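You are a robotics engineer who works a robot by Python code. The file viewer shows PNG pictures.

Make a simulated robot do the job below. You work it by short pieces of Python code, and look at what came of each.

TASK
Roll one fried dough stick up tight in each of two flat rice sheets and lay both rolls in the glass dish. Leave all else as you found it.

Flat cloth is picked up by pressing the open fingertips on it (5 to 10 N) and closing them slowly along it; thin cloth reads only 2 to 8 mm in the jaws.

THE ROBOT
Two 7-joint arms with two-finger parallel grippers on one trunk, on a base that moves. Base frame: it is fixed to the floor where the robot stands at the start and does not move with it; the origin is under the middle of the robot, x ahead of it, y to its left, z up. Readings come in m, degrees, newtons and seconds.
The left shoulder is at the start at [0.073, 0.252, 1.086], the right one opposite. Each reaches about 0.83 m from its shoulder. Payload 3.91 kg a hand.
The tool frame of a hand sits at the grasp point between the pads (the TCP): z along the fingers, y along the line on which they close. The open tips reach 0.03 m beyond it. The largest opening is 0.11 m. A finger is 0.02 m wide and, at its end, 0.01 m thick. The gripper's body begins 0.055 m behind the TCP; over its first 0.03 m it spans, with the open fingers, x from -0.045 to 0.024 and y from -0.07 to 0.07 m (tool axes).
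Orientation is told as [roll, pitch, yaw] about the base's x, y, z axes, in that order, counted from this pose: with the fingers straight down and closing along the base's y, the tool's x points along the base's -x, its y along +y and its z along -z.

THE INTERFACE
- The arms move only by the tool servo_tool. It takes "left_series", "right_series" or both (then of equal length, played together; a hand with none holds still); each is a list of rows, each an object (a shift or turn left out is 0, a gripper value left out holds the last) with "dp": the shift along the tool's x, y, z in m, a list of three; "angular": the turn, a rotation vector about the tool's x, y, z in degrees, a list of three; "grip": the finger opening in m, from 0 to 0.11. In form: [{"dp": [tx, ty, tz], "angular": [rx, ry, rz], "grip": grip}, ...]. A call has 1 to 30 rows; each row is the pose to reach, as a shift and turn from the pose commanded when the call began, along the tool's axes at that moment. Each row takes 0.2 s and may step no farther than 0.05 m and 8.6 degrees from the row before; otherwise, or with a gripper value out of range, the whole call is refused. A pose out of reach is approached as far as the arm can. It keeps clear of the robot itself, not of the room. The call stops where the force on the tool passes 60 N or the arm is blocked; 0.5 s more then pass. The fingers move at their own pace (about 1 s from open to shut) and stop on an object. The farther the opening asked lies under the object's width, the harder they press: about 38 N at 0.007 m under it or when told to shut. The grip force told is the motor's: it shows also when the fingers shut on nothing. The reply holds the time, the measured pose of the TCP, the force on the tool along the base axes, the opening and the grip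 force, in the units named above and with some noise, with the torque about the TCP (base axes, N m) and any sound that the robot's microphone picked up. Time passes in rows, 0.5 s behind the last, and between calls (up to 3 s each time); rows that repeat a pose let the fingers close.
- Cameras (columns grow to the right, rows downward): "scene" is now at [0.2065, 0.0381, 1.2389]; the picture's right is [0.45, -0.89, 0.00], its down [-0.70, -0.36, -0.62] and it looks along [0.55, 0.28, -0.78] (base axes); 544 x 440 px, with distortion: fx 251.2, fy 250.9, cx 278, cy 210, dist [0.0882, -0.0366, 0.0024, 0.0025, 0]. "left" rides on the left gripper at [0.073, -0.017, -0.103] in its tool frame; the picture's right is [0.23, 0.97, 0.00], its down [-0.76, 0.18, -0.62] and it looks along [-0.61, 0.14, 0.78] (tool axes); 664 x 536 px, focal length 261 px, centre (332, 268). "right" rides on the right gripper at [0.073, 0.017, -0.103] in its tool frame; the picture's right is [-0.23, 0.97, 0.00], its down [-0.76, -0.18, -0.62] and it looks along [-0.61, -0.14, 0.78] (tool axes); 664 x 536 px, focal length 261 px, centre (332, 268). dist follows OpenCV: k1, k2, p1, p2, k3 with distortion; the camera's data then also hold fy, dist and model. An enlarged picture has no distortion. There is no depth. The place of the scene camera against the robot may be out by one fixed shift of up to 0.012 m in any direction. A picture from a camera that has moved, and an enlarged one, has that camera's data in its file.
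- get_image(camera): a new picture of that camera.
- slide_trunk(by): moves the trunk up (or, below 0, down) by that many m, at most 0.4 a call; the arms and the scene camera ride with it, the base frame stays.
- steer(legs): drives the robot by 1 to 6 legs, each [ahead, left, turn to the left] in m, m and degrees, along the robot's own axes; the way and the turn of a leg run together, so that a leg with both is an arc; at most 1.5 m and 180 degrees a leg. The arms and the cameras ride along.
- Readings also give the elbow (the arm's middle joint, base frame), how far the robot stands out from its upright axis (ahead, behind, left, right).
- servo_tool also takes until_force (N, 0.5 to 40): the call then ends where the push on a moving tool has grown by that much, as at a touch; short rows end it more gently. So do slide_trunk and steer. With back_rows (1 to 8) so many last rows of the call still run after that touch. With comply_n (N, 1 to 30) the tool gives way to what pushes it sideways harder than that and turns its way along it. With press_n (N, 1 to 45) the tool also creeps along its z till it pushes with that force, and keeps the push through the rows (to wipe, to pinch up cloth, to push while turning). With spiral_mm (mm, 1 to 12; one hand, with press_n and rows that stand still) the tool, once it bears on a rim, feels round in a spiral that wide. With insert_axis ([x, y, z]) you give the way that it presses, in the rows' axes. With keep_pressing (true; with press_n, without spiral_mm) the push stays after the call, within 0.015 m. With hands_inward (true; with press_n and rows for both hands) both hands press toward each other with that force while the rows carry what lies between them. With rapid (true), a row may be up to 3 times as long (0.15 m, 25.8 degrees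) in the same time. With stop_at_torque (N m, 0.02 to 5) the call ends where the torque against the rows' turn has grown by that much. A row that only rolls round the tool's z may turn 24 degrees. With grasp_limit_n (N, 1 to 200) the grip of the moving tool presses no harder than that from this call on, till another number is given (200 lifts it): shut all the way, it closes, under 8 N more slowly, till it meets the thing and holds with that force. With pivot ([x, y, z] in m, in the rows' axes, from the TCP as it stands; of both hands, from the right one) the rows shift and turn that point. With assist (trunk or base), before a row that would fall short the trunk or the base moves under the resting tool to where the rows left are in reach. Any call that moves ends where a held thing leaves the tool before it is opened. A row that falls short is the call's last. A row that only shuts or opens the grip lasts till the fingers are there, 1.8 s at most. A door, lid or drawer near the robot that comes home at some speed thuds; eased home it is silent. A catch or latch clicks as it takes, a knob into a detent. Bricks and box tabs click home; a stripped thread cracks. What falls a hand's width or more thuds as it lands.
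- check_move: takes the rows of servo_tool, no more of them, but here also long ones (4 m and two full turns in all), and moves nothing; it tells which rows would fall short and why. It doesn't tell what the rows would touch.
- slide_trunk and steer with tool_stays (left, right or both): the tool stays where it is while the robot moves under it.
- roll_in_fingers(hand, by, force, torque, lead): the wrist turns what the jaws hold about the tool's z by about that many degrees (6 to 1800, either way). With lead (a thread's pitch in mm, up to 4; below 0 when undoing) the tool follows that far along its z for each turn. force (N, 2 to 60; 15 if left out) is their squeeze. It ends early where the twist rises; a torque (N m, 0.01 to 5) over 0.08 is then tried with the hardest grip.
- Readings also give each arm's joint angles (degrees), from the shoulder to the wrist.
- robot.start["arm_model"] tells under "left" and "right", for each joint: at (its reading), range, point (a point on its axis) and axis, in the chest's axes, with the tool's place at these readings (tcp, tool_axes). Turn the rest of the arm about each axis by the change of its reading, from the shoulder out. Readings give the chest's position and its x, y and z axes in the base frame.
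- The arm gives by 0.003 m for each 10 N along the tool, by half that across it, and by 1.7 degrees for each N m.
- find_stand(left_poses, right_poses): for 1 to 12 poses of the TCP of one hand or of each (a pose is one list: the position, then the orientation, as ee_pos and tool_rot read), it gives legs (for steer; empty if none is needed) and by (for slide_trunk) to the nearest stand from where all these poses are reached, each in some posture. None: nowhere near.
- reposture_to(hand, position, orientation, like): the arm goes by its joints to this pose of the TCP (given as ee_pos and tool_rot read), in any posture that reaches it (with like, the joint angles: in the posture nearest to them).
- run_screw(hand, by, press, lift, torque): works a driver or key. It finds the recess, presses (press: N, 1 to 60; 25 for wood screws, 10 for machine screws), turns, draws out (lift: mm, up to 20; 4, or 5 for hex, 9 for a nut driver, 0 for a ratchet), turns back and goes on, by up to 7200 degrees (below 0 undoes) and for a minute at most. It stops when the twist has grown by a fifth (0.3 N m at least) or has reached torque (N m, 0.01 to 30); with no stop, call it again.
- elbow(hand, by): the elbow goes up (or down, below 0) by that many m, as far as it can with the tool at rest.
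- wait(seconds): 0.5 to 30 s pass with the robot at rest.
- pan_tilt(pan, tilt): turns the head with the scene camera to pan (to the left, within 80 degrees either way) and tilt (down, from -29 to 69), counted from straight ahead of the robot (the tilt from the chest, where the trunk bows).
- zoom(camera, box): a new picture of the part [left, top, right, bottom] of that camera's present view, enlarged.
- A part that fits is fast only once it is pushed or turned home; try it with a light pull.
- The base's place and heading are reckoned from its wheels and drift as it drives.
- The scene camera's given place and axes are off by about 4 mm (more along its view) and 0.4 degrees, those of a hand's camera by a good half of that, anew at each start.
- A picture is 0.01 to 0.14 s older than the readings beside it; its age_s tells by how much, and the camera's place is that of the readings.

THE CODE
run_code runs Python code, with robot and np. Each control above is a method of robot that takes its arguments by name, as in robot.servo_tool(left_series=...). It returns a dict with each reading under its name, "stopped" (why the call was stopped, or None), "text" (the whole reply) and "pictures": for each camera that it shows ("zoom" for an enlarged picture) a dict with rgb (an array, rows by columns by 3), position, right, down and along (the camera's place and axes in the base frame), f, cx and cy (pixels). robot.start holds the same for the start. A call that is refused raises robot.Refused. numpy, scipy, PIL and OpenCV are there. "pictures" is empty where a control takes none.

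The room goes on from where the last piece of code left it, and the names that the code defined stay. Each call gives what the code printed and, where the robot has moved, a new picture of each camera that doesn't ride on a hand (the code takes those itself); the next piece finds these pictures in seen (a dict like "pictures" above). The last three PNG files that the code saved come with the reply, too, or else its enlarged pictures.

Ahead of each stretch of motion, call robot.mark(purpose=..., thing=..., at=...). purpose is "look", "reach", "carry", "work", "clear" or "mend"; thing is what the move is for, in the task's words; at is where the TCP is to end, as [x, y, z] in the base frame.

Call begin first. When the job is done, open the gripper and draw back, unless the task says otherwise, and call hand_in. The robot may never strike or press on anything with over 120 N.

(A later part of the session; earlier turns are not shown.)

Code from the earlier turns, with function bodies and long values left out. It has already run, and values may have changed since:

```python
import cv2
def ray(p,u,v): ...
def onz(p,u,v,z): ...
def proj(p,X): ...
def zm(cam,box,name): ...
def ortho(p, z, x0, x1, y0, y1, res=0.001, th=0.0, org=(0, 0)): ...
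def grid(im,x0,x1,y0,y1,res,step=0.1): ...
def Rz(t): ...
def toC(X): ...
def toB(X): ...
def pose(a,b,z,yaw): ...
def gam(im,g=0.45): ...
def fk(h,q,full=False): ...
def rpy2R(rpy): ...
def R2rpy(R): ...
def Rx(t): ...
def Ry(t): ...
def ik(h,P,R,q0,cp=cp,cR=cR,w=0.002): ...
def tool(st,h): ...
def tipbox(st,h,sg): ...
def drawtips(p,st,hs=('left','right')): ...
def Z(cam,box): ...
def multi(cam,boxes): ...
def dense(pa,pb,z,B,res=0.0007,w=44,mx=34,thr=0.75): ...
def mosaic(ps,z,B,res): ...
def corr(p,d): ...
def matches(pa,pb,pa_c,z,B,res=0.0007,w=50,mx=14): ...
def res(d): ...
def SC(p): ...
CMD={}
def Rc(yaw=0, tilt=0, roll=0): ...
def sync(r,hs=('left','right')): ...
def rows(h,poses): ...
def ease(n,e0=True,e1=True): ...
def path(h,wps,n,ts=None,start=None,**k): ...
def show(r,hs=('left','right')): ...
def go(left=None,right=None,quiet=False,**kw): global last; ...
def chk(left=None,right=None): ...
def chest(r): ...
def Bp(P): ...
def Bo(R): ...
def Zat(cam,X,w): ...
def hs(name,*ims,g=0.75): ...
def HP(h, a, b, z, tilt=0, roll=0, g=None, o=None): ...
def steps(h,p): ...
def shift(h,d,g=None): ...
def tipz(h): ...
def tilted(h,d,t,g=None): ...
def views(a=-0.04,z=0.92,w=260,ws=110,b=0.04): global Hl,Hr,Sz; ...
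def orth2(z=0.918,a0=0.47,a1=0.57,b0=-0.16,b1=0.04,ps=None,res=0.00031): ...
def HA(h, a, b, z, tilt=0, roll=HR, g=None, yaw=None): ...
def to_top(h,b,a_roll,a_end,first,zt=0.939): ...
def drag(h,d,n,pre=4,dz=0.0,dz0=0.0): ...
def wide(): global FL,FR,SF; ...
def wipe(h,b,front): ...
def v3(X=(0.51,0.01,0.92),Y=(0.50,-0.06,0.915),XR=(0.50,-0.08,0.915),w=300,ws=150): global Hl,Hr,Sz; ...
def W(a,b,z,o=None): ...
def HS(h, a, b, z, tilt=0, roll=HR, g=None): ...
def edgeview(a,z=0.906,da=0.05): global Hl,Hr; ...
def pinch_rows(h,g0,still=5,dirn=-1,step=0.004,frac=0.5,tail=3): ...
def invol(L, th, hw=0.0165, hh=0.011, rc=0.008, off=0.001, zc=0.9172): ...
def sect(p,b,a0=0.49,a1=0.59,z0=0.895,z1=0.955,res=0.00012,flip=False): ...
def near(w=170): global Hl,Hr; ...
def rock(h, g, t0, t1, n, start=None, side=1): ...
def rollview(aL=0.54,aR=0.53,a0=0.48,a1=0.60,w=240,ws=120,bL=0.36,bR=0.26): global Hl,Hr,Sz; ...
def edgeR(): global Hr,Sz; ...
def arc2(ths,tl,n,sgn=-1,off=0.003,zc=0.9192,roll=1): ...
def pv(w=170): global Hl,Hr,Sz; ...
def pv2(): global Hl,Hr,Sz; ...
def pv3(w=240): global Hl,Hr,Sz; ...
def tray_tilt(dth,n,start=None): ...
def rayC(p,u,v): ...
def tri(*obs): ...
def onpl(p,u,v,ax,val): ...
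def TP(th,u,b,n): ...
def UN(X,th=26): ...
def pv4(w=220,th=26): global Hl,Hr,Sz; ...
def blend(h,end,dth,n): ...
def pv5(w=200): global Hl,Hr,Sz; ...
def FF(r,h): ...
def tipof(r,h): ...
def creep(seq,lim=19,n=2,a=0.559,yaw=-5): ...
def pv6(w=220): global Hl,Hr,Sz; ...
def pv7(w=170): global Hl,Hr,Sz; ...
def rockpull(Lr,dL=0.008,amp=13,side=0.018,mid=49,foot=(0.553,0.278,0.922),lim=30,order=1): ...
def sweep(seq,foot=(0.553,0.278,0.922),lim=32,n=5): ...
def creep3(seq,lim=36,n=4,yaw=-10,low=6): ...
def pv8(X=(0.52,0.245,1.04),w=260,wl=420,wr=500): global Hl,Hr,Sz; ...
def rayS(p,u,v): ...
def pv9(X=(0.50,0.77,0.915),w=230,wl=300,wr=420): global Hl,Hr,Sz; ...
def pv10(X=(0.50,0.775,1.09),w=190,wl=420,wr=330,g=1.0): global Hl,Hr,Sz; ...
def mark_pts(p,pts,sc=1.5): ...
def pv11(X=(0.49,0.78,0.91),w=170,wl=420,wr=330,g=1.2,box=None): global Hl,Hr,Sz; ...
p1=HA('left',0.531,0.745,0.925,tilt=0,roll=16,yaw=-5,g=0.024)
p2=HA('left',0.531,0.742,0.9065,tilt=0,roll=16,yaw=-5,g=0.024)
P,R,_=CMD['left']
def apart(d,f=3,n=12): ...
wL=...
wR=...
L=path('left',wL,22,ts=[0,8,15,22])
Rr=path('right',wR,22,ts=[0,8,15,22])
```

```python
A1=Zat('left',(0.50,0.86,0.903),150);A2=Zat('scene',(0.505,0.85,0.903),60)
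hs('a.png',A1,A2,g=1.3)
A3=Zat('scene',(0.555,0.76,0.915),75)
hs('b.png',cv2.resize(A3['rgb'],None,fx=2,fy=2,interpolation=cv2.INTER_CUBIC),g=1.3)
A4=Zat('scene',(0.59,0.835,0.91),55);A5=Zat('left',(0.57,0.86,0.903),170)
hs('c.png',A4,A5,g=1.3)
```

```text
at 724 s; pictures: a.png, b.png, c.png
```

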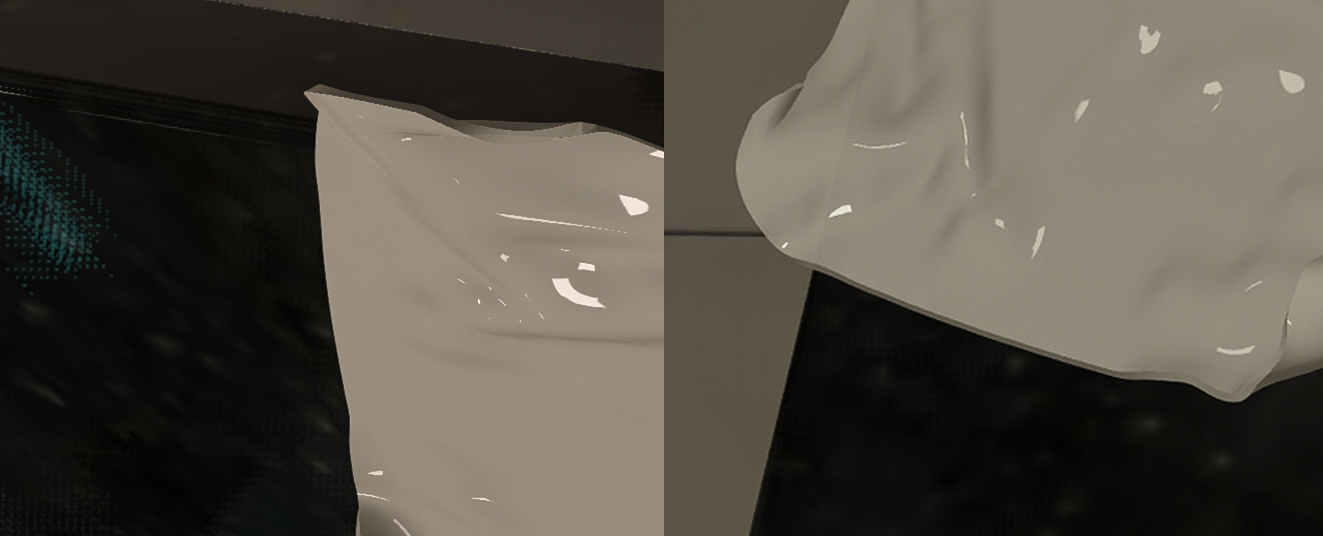

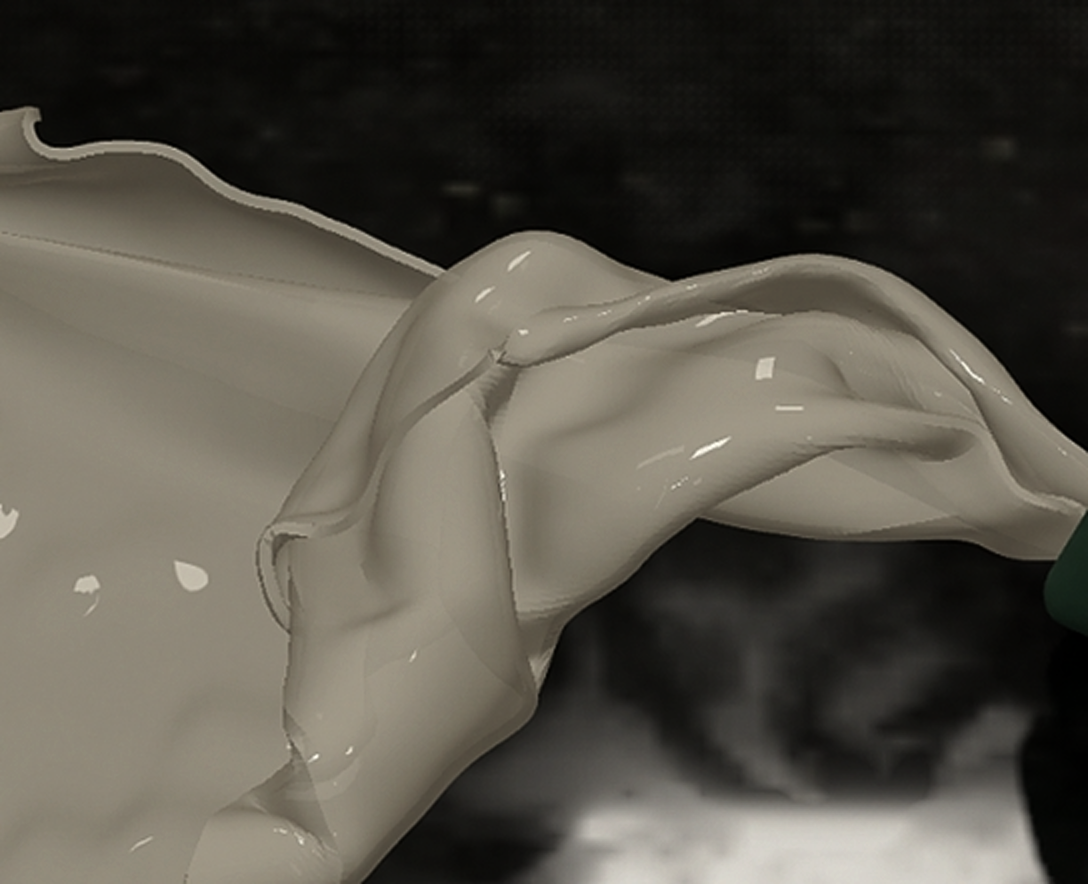

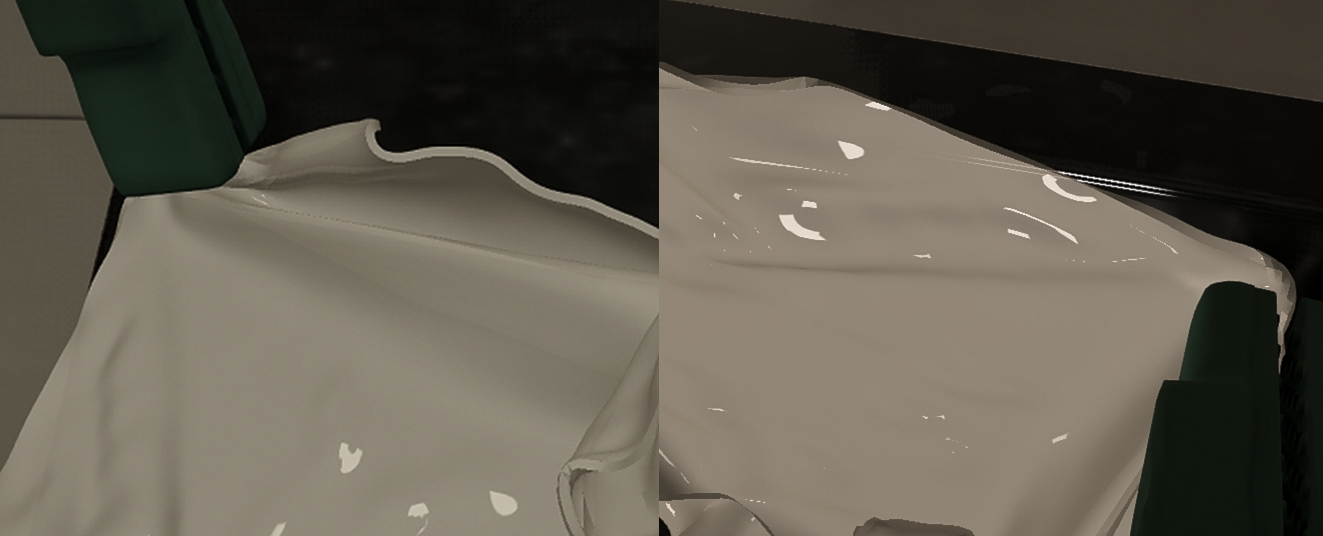

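```python
P,R,_=CMD['right']
wR=[HA('right',0.535,0.684,0.945,tilt=0,roll=13,yaw=-15,g=0.03),HA('right',0.555,0.745,0.975,tilt=0,roll=8,yaw=0,g=0.045)]
Rr=[(P,R,0.014),(P,R,0.024)]+path('right',wR,10,start=(P,R,0.024));chk(right=Rr)
robot.mark(purpose='mend',thing='corner of the rice sheet',at=Bp(Rr[-1][0]))
r=go(right=Rr)
Hr=Zat('right',(0.545,0.755,0.915),330);Sz=Zat('scene',(0.545,0.755,0.915),100)
hs('a.png',cv2.resize(Hr['rgb'],None,fx=1.6,fy=1.6,interpolation=cv2.INTER_CUBIC),g=1.3)
hs('b.png',cv2.resize(Sz['rgb'],None,fx=1.8,fy=1.8,interpolation=cv2.INTER_CUBIC),g=1.3)
```

```text
every row is in reach
t 727.0 stopped: None ["right joints allow a turn about the tool's z of: [200.0, -140.0]", 'stops so far: 1, the hardest at 82 N']
  right P [0.5535 0.7407 1.0044] tip [0.5534 0.7449 0.9747] z [-0.0012  0.1392 -0.9903] F [-0.1  0.   0.4] T [ 0.02  0.01 -0.05] gap 0.0448 0.1 q [129.  17. -86.  81. 101. -91. -26.]
at 727 s; pictures: scene, a.png, b.png
```

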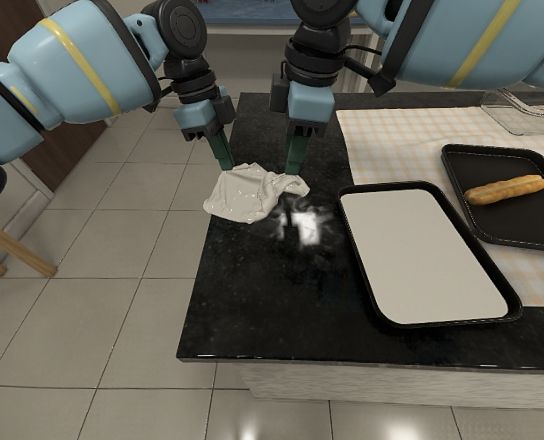

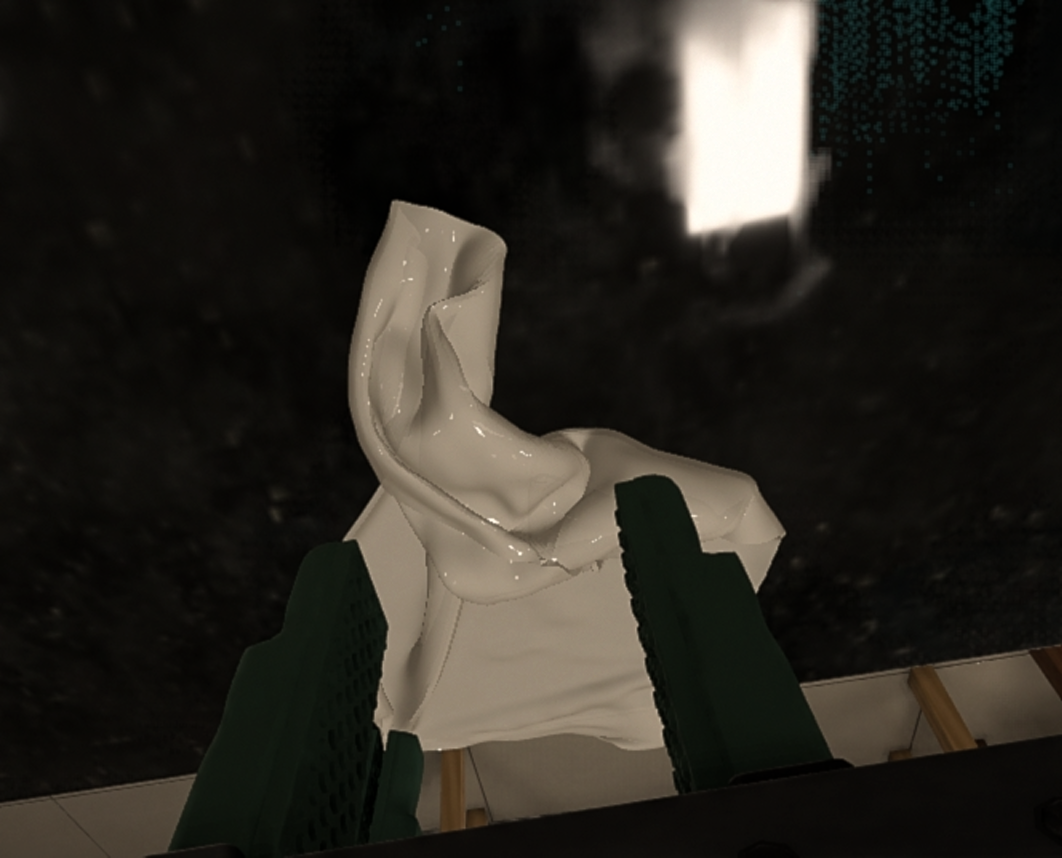

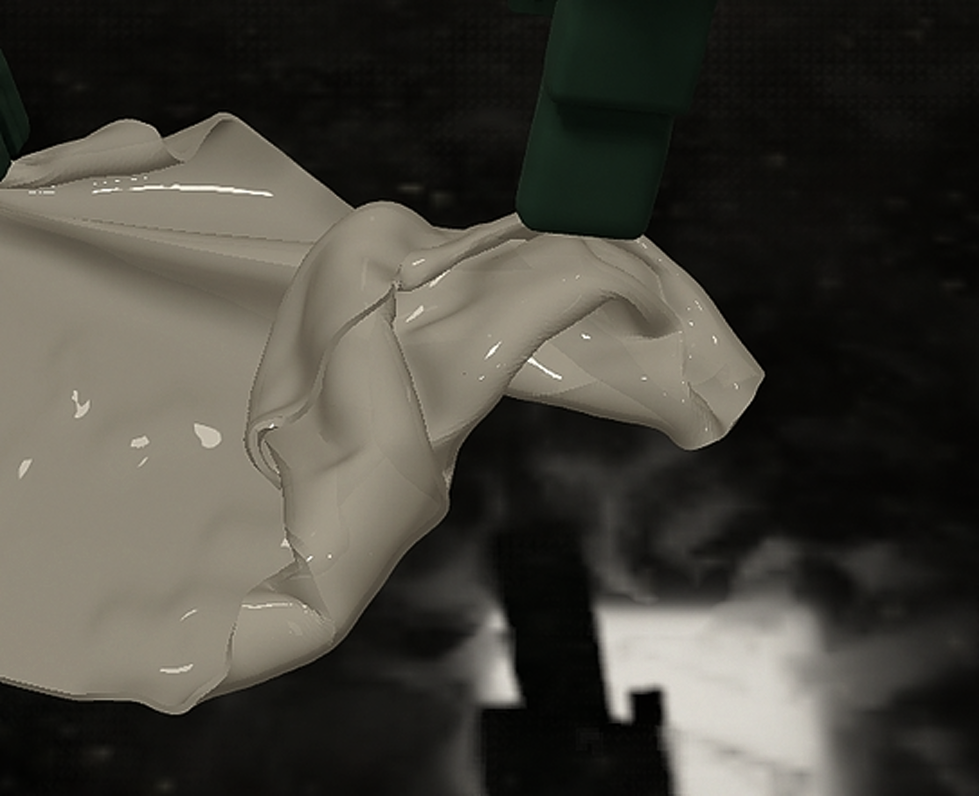

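```python
print('spot',tri((Sz,398/1.8,285/1.8),(Hr,550/1.6,562/1.6)))
print('loop',tri((Sz,258/1.8,428/1.8),(Hr,598/1.6,568/1.6)))
print('knee',tri((Sz,445/1.8,505/1.8),(Hr,600/1.6,430/1.6)))
print('top',tri((Sz,385/1.8,205/1.8),(Hr,450/1.6,598/1.6)))
print('Q',tri((Sz,762/1.8,375/1.8),(Hr,395/1.6,202/1.6)),tri((Sz,695/1.8,448/1.8),(Hr,503/1.6,245/1.6)))
A1=Zat('right',(0.55,0.775,0.925),110);A2=Zat('scene',(0.55,0.775,0.925),42)
hs('a.png',A1,A2,g=1.3)
A3=Zat('left',(0.535,0.785,0.92),150);hs('b.png',A3,g=1.3)
```

```text
spot (array([0.5464, 0.7729, 0.943 ]), [0.0001, 0.0001])
loop (array([0.5354, 0.7981, 0.9181]), [0.0006, 0.0006])
knee (array([0.529 , 0.7649, 0.9048]), [0.0002, 0.0002])
top (array([0.5704, 0.7765, 0.9421]), [0.0016, 0.0016])
Q (array([0.564 , 0.7041, 0.9026]), [0.0001, 0.0001]) (array([0.5441, 0.7179, 0.9031]), [0.0006, 0.0006])
at 727 s; pictures: a.png, b.png
```

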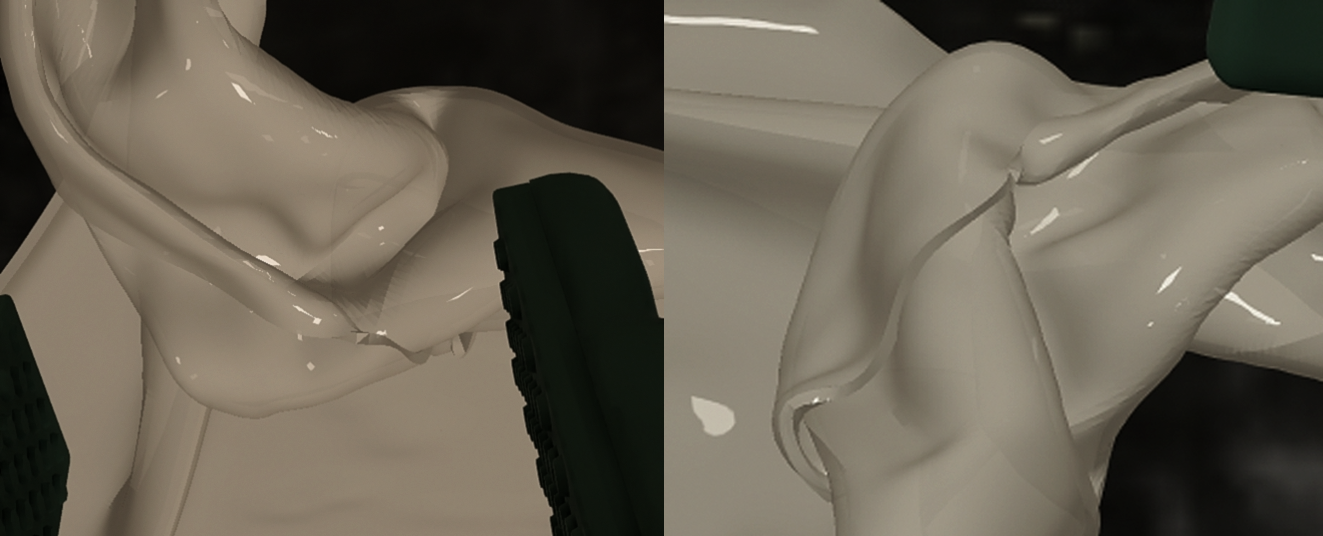

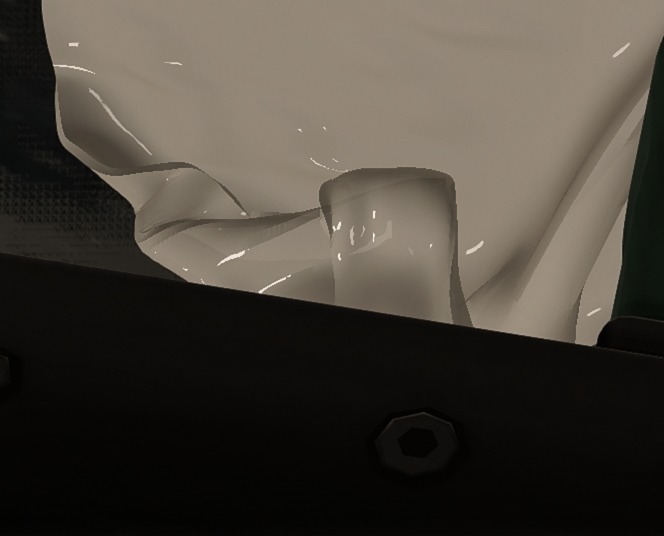

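```python
p1=HA('right',0.546,0.768,0.957,tilt=0,roll=6,yaw=0,g=0.022)
p2=HA('right',0.546,0.771,0.9335,tilt=0,roll=6,yaw=0,g=0.022)
Rr=path('right',[p1,p2],8);chk(right=Rr)
robot.mark(purpose='mend',thing='corner of the rice sheet',at=Bp(Rr[-1][0]))
r=go(right=Rr+[(p2[0],p2[1],g) for g in (0.012,0.0,0.0,0.0)],grasp_limit_n=15)
Hr=Zat('right',(0.545,0.77,0.925),260);Sz=Zat('scene',(0.545,0.77,0.92),100);hs('a.png',Hr,Sz,g=1.2)
```

```text
every row is in reach
t 735.2 stopped: None ["right joints allow a turn about the tool's z of: [220.0, -150.0]", 'stops so far: 1, the hardest at 82 N']
  right P [0.5467 0.7665 0.9634] tip [0.5467 0.7695 0.9336] z [-0.0007  0.1011 -0.9949] F [-0.1  0.4 -0.8] T [-0.01 -0.01  0.  ] gap 0.0001 0.2 q [126.  13. -88.  81.  97. -89. -22.]
at 735 s; pictures: scene, a.png
```

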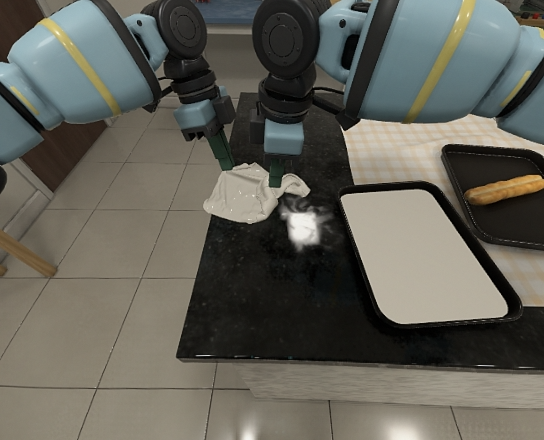

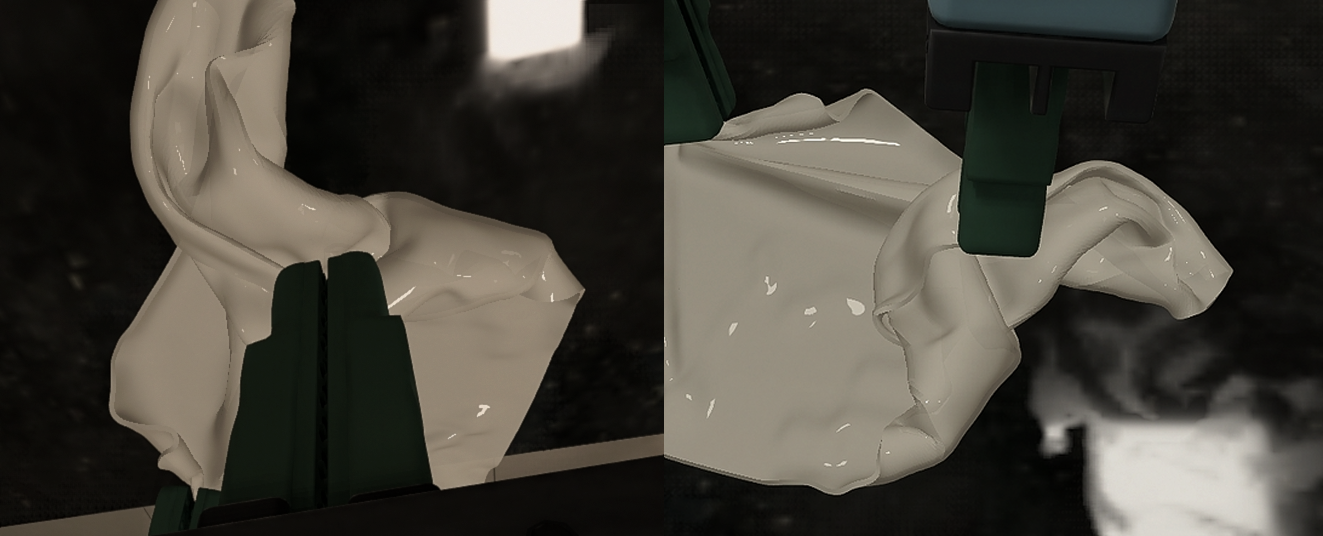

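```python
P,R,_=CMD['right']
wR=[HA('right',0.545,0.768,0.955,tilt=0,roll=5,yaw=-10,g=0.025),HA('right',0.538,0.770,0.962,tilt=0,roll=0,yaw=-72,g=0.045)]
pL=HA('left',0.615,0.858,0.913,tilt=8,roll=32,yaw=-12)
Rr=path('right',wR,13);L=path('left',[pL],7);L+=[L[-1]]*6;print(steps('right',Rr));chk(left=L,right=Rr)
robot.mark(purpose='mend',thing='corner of the rice sheet',at=Bp(Rr[-1][0]))
r=go(left=L,right=Rr)
Hr=Zat('right',(0.545,0.775,0.925),260)
hs('a.png',cv2.resize(Hr['rgb'],None,fx=1.6,fy=1.6,interpolation=cv2.INTER_CUBIC),g=1.3)
Sz=Zat('scene',(0.545,0.77,0.92),100);hs('b.png',Sz,g=1.2)
```

```text
(np.float64(0.00972735619521579), np.float64(7.671768856537008))
every row is in reach
t 738.5 stopped: None ["left joints allow a turn about the tool's z of: [110.0, -240.0]", "right joints allow a turn about the tool's z of: [120.0, -220.0]", 'stops so far: 1, the hardest at 82 N']
  left P [0.6213 0.8752 0.9379] tip [0.6145 0.8604 0.9127] z [-0.2258 -0.4918 -0.8409] F [-0.4 -0.5  0. ] T [-0.02  0.01  0.01] gap 0.0021 16.2 q [113.  20. -74.  56. 109. -92. -63.]
  right P [0.5371 0.7686 0.9914] tip [0.5371 0.7686 0.9614] z [-0.0017 -0.0006 -1.    ] F [ 0.2 -0.1  0.4] T [-0.01  0.    0.  ] gap 0.0462 0.0 q [132.  10. -91.  79. 101. -93.  51.]
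at 739 s; pictures: scene, a.png, b.png
```

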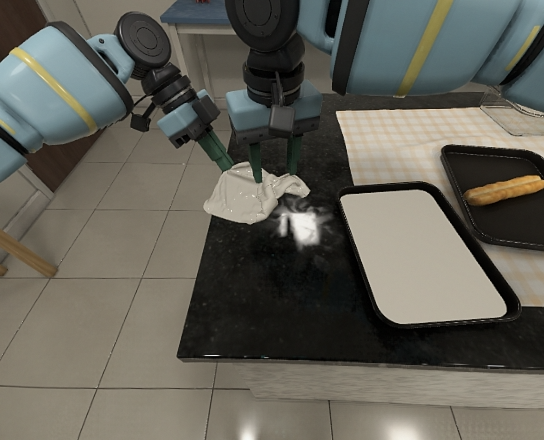

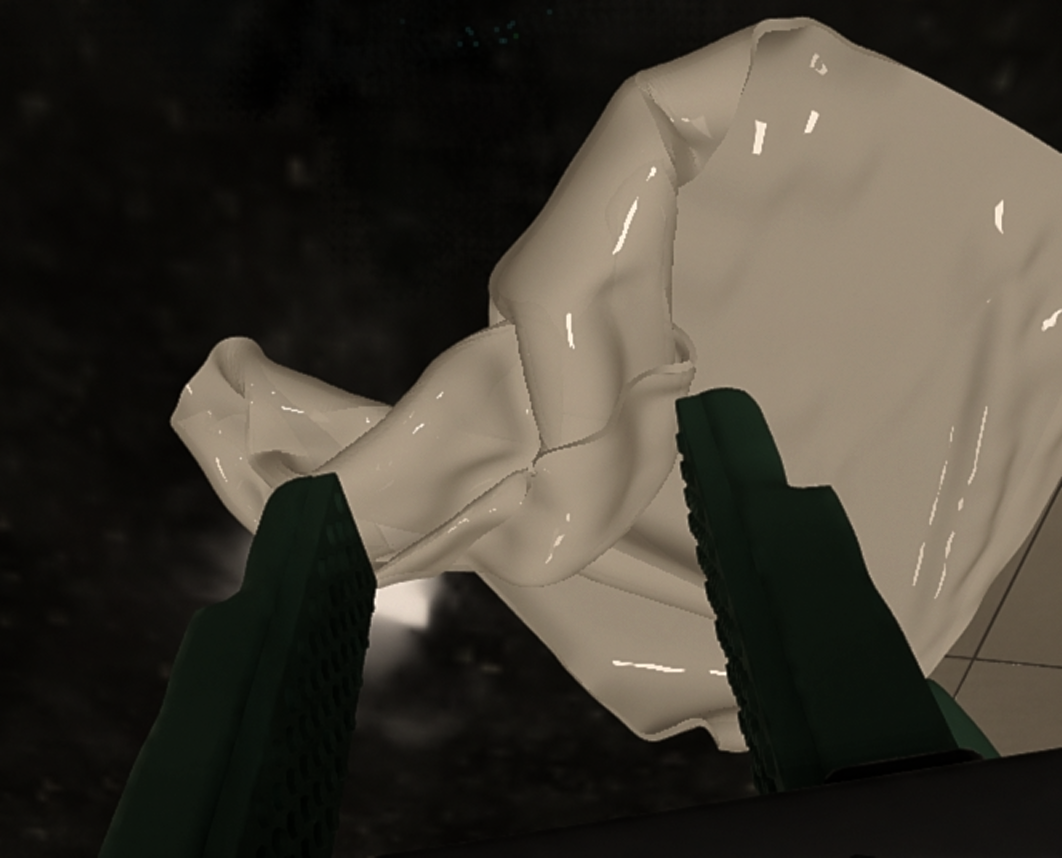

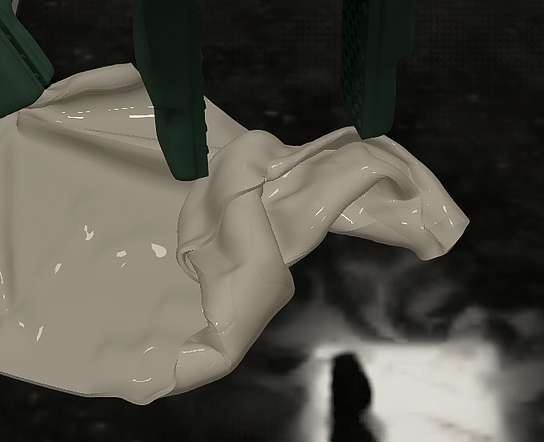

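```python
p2=HA('right',0.541,0.777,0.918,tilt=0,roll=0,yaw=-72,g=0.052)
Rr=path('right',[p2],7);chk(right=Rr)
r=go(right=Rr+[(p2[0],p2[1],g) for g in (0.04,0.028,0.016,0.006,0.0,0.0,0.0)],grasp_limit_n=15)
Hr=Zat('right',(0.545,0.775,0.92),260);Sz=Zat('scene',(0.545,0.77,0.92),100);hs('a.png',Hr,Sz,g=1.2)
```

```text
every row is in reach
t 743.9 stopped: None ["right joints allow a turn about the tool's z of: [120.0, -220.0]", 'stops so far: 1, the hardest at 82 N']
  right P [0.5398 0.7764 0.9482] tip [0.5397 0.7764 0.9182] z [-0.0017 -0.0006 -1.    ] F [-0.3  0.4  1.2] T [ 0.01 -0.01 -0.01] gap 0.0038 16.0 q [128.   9. -94.  79.  98. -89.  51.]
at 744 s; pictures: scene, a.png
```

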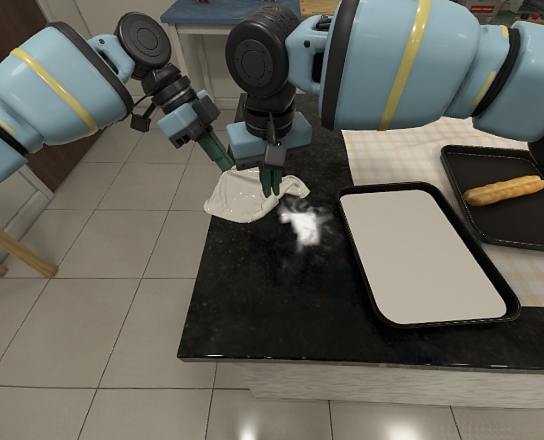

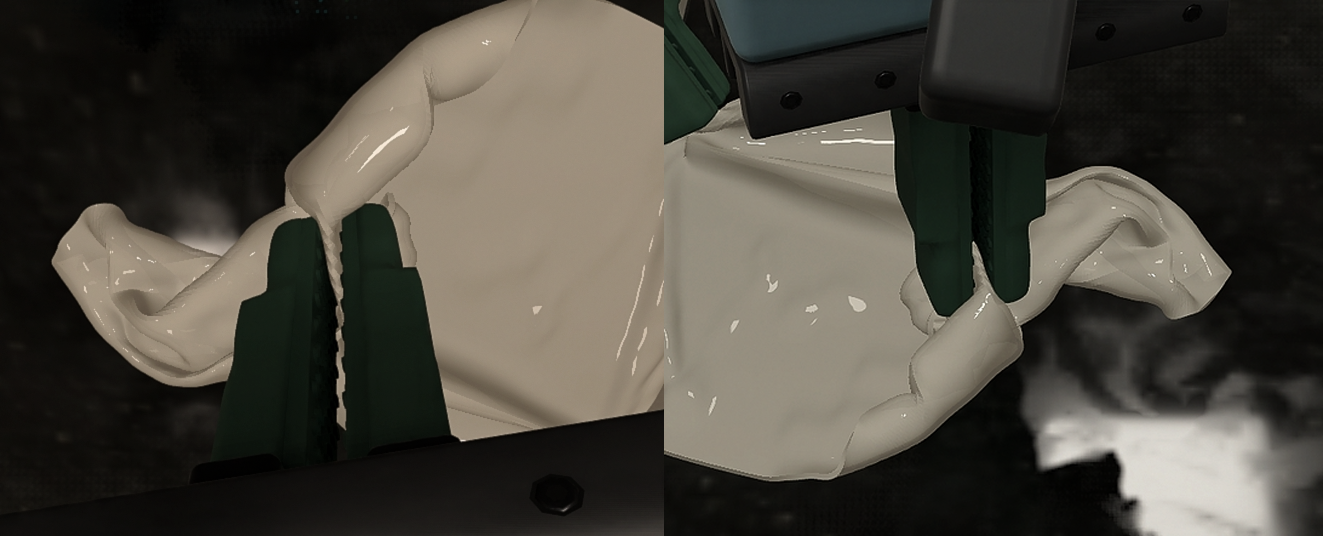

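```python
wR=[HA('right',0.515,0.755,0.955,tilt=0,roll=8,yaw=-62),HA('right',0.47,0.72,0.95,tilt=0,roll=15,yaw=-52)]
Rr=path('right',wR,12);chk(right=Rr)
robot.mark(purpose='mend',thing='rice sheet, to spread it again',at=Bp(Rr[-1][0]))
r=go(right=Rr,until_force=3)
if not r['stopped']:
    r=go(right=path('right',[HA('right',0.42,0.685,0.935,tilt=0,roll=20,yaw=-48)],12),until_force=2.5)
print('dist',np.linalg.norm(tipof(r,'left')-tipof(r,'right')))
pv11(X=(0.53,0.775,0.91),w=200,wl=420,wr=520)
```

```text
every row is in reach
t 748.8 stopped: stopped in row 10 (right hand): the force on the tool changed by as much as was asked; the commanded pose now lies on the row's line, as far along as the tool got ["right joints allow a turn about the tool's z of: [120.0, -220.0]", 'stops so far: 1, the hardest at 82 N', "stopped in row 10 (right hand): the force on the tool changed by as much as was asked; the commanded pose now lies on the row's line, as far along as the tool got"]
  right P [0.4768 0.7267 0.982 ] tip [0.4825 0.7309 0.9528] z [ 0.1889  0.14   -0.972 ] F [1.7 2.2 0. ] T [ 0.09 -0.1  -0.01] gap 0.0038 15.8 q [131.  27. -90. 111.  91. -82.  48.]
dist 0.18813306461119478
at 749 s; pictures: scene, a.png, b.png, o.png
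```

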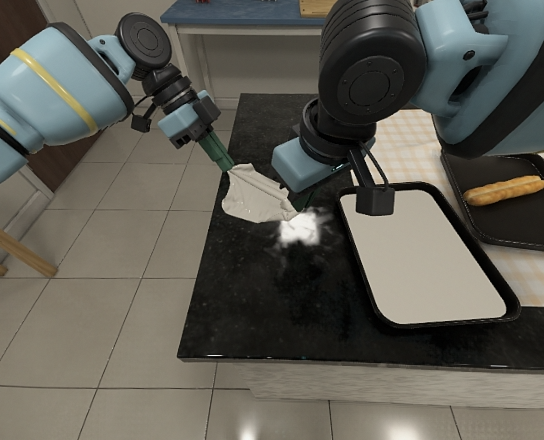

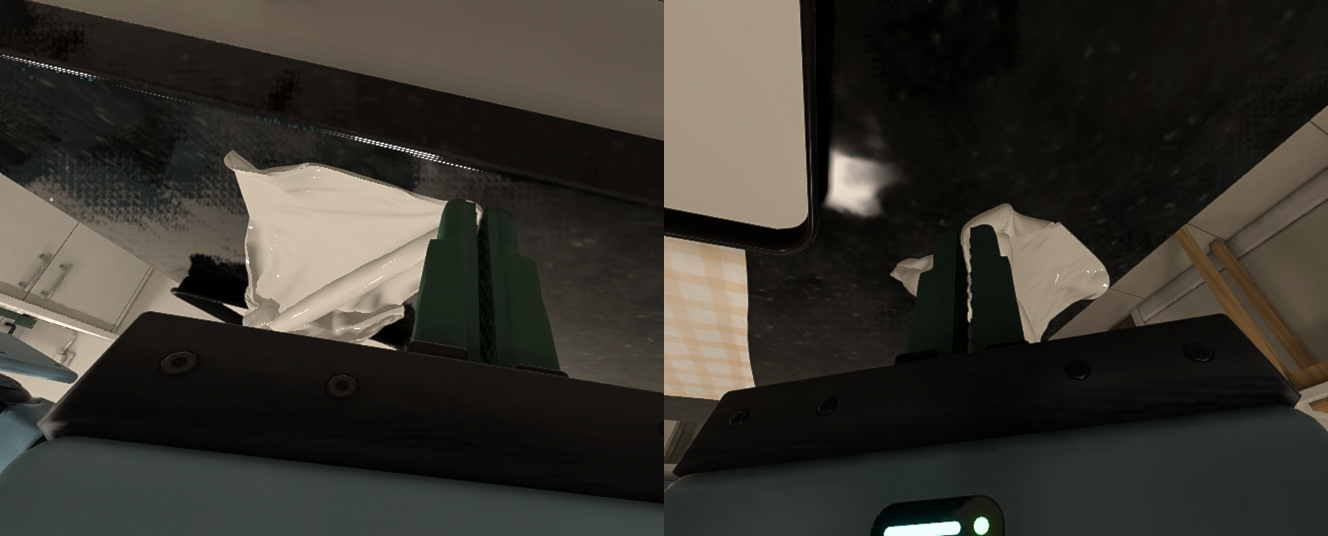

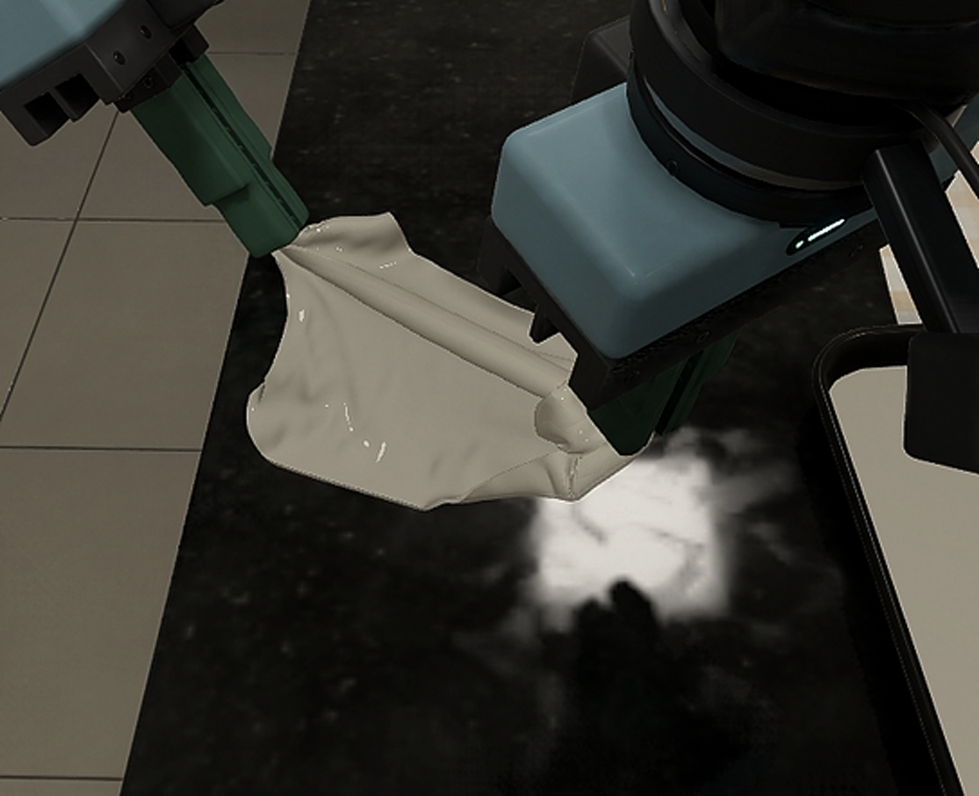

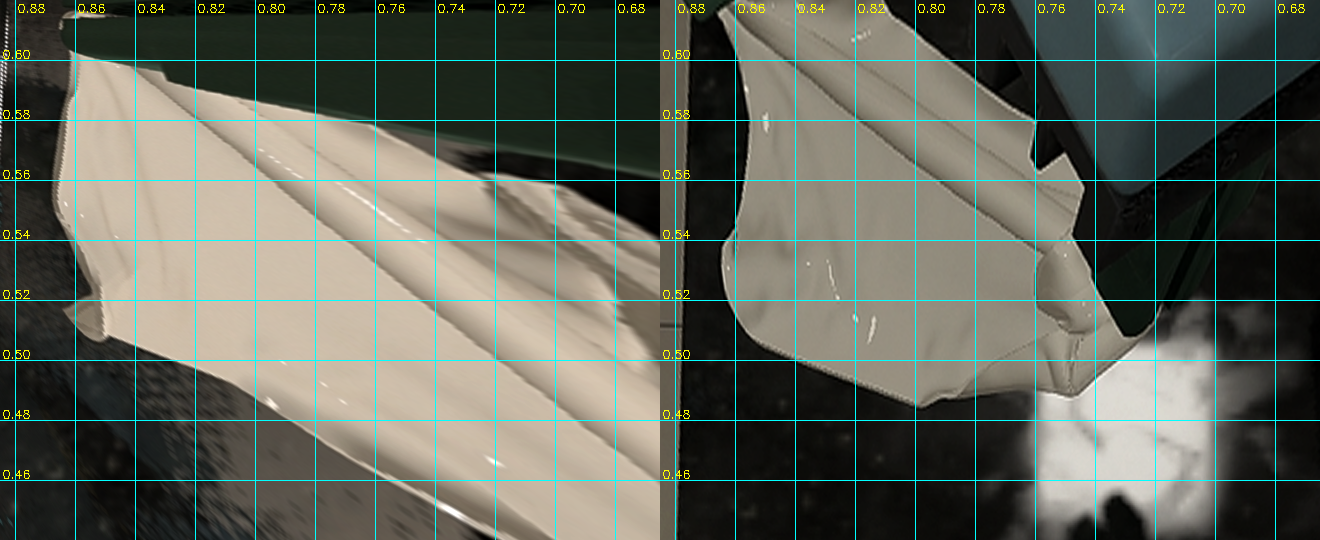

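```python
p=HA('right',0.479,0.729,0.914,tilt=0,roll=10,yaw=-54)
Rr=path('right',[p],7)
r=go(right=Rr+[(p[0],p[1],0.012),(p[0],p[1],0.025)],quiet=True)
wR=[HA('right',0.476,0.726,0.945,tilt=0,roll=8,yaw=-50,g=0.035),HA('right',0.50,0.735,0.98,tilt=0,roll=5,yaw=-20,g=0.05)]
Rr=path('right',wR,10);chk(right=Rr)
robot.mark(purpose='mend',thing='rice sheet, to spread it again',at=Bp(Rr[-1][0]))
r=go(right=Rr)
def pv12(X=(0.51,0.755,0.912),wr=330,w=110):
    global Hr,Sz
    Hr=Zat('right',X,wr);Sz=Zat('scene',X,w)
    hs('a.png',cv2.resize(Hr['rgb'],None,fx=1.6,fy=1.6,interpolation=cv2.INTER_CUBIC),g=1.3)
    hs('b.png',cv2.resize(Sz['rgb'],None,fx=1.8,fy=1.8,interpolation=cv2.INTER_CUBIC),g=1.3)
pv12(w=130)
```

```text
every row is in reach
t 753.6 stopped: None ["right joints allow a turn about the tool's z of: [170.0, -170.0]", 'stops so far: 1, the hardest at 82 N']
  right P [0.5005 0.7322 1.0103] tip [0.5012 0.7345 0.9804] z [ 0.0237  0.0767 -0.9968] F [ 0.4 -0.6  0.2] T [0.01 0.01 0.  ] gap 0.0546 0.0 q [131.  21. -86.  95. 100. -92.   5.]
at 754 s; pictures: scene, a.png, b.png
```

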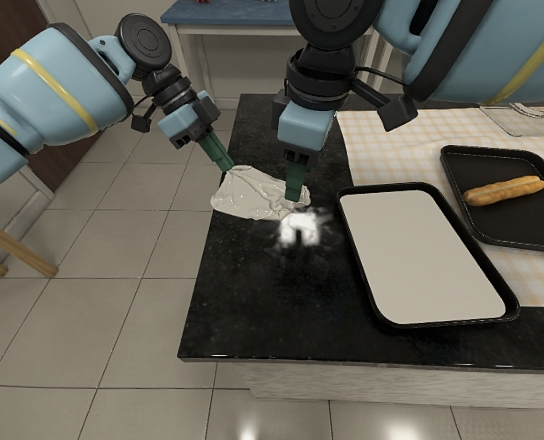

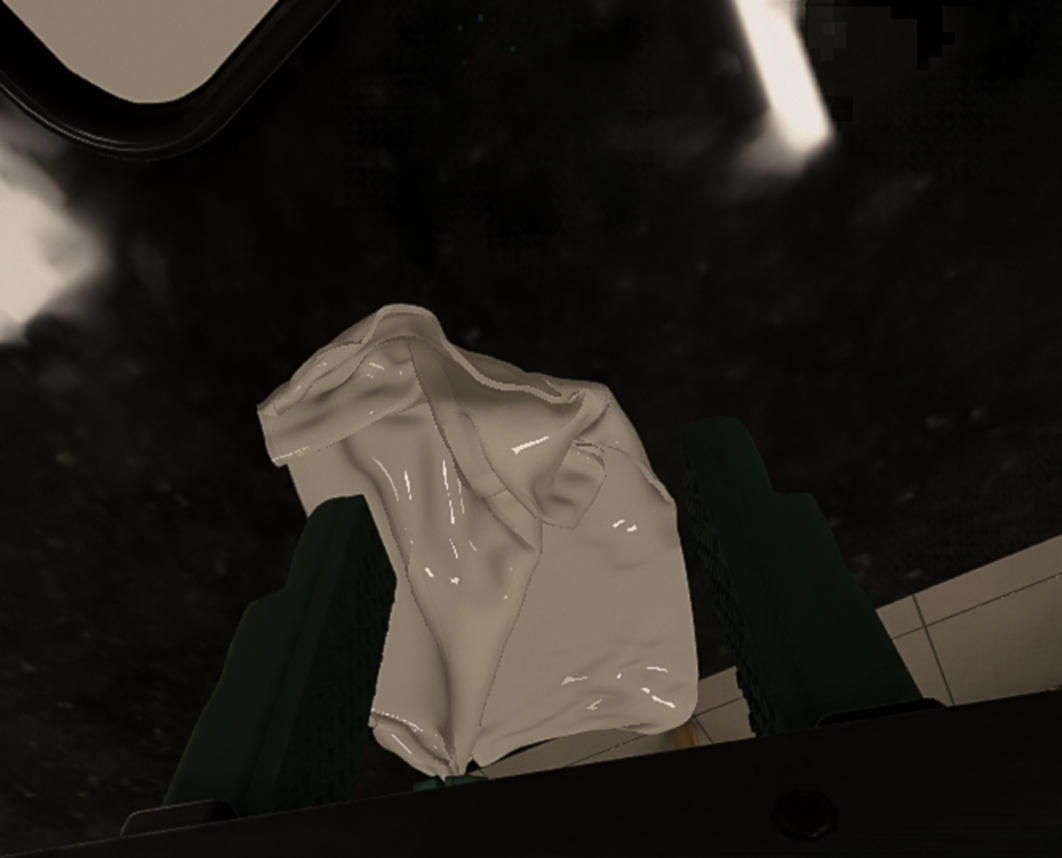

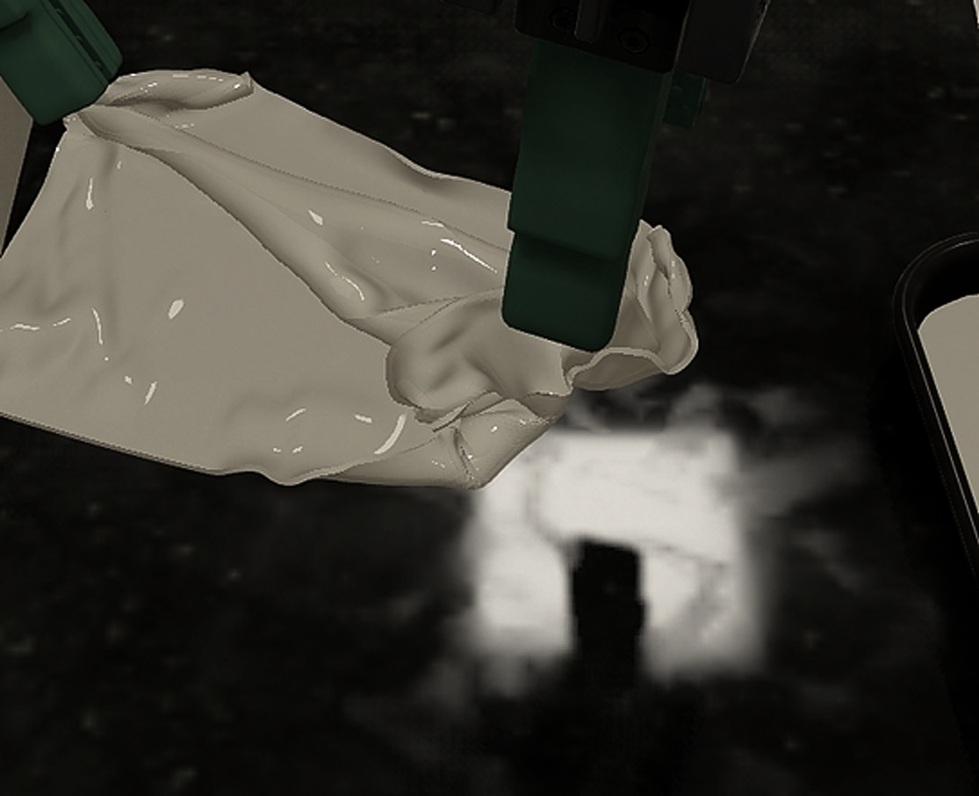

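```python
A1=Zat('right',(0.52,0.74,0.912),150);hs('a.png',cv2.resize(A1['rgb'],None,fx=1.7,fy=1.7,interpolation=cv2.INTER_CUBIC),g=1.4)
A2=Zat('scene',(0.51,0.745,0.912),62);hs('b.png',cv2.resize(A2['rgb'],None,fx=2,fy=2,interpolation=cv2.INTER_CUBIC),g=1.4)
for nm,s,h_ in [('edge top',(680,372),(400,305)),('Q',(658,230),(260,408)),('kink',(570,380),(572,398)),('lump',(420,415),(603,462)),('near',(478,487),(605,388))]:
    print(nm,tri((Sz,s[0]/1.8,s[1]/1.8),(Hr,h_[0]/1.6,h_[1]/1.6)))
```

```text
edge top (array([0.5192, 0.7112, 0.9108]), [0.0003, 0.0003])
Q (array([0.5651, 0.7124, 0.9111]), [0.0008, 0.0008])
kink (array([0.4918, 0.7395, 0.9399]), [0.0002, 0.0002])
lump (array([0.4994, 0.7706, 0.9182]), [0.0013, 0.0013])
near (array([0.4904, 0.7585, 0.905 ]), [0.0002, 0.0002])
at 754 s; pictures: a.png, b.png
```

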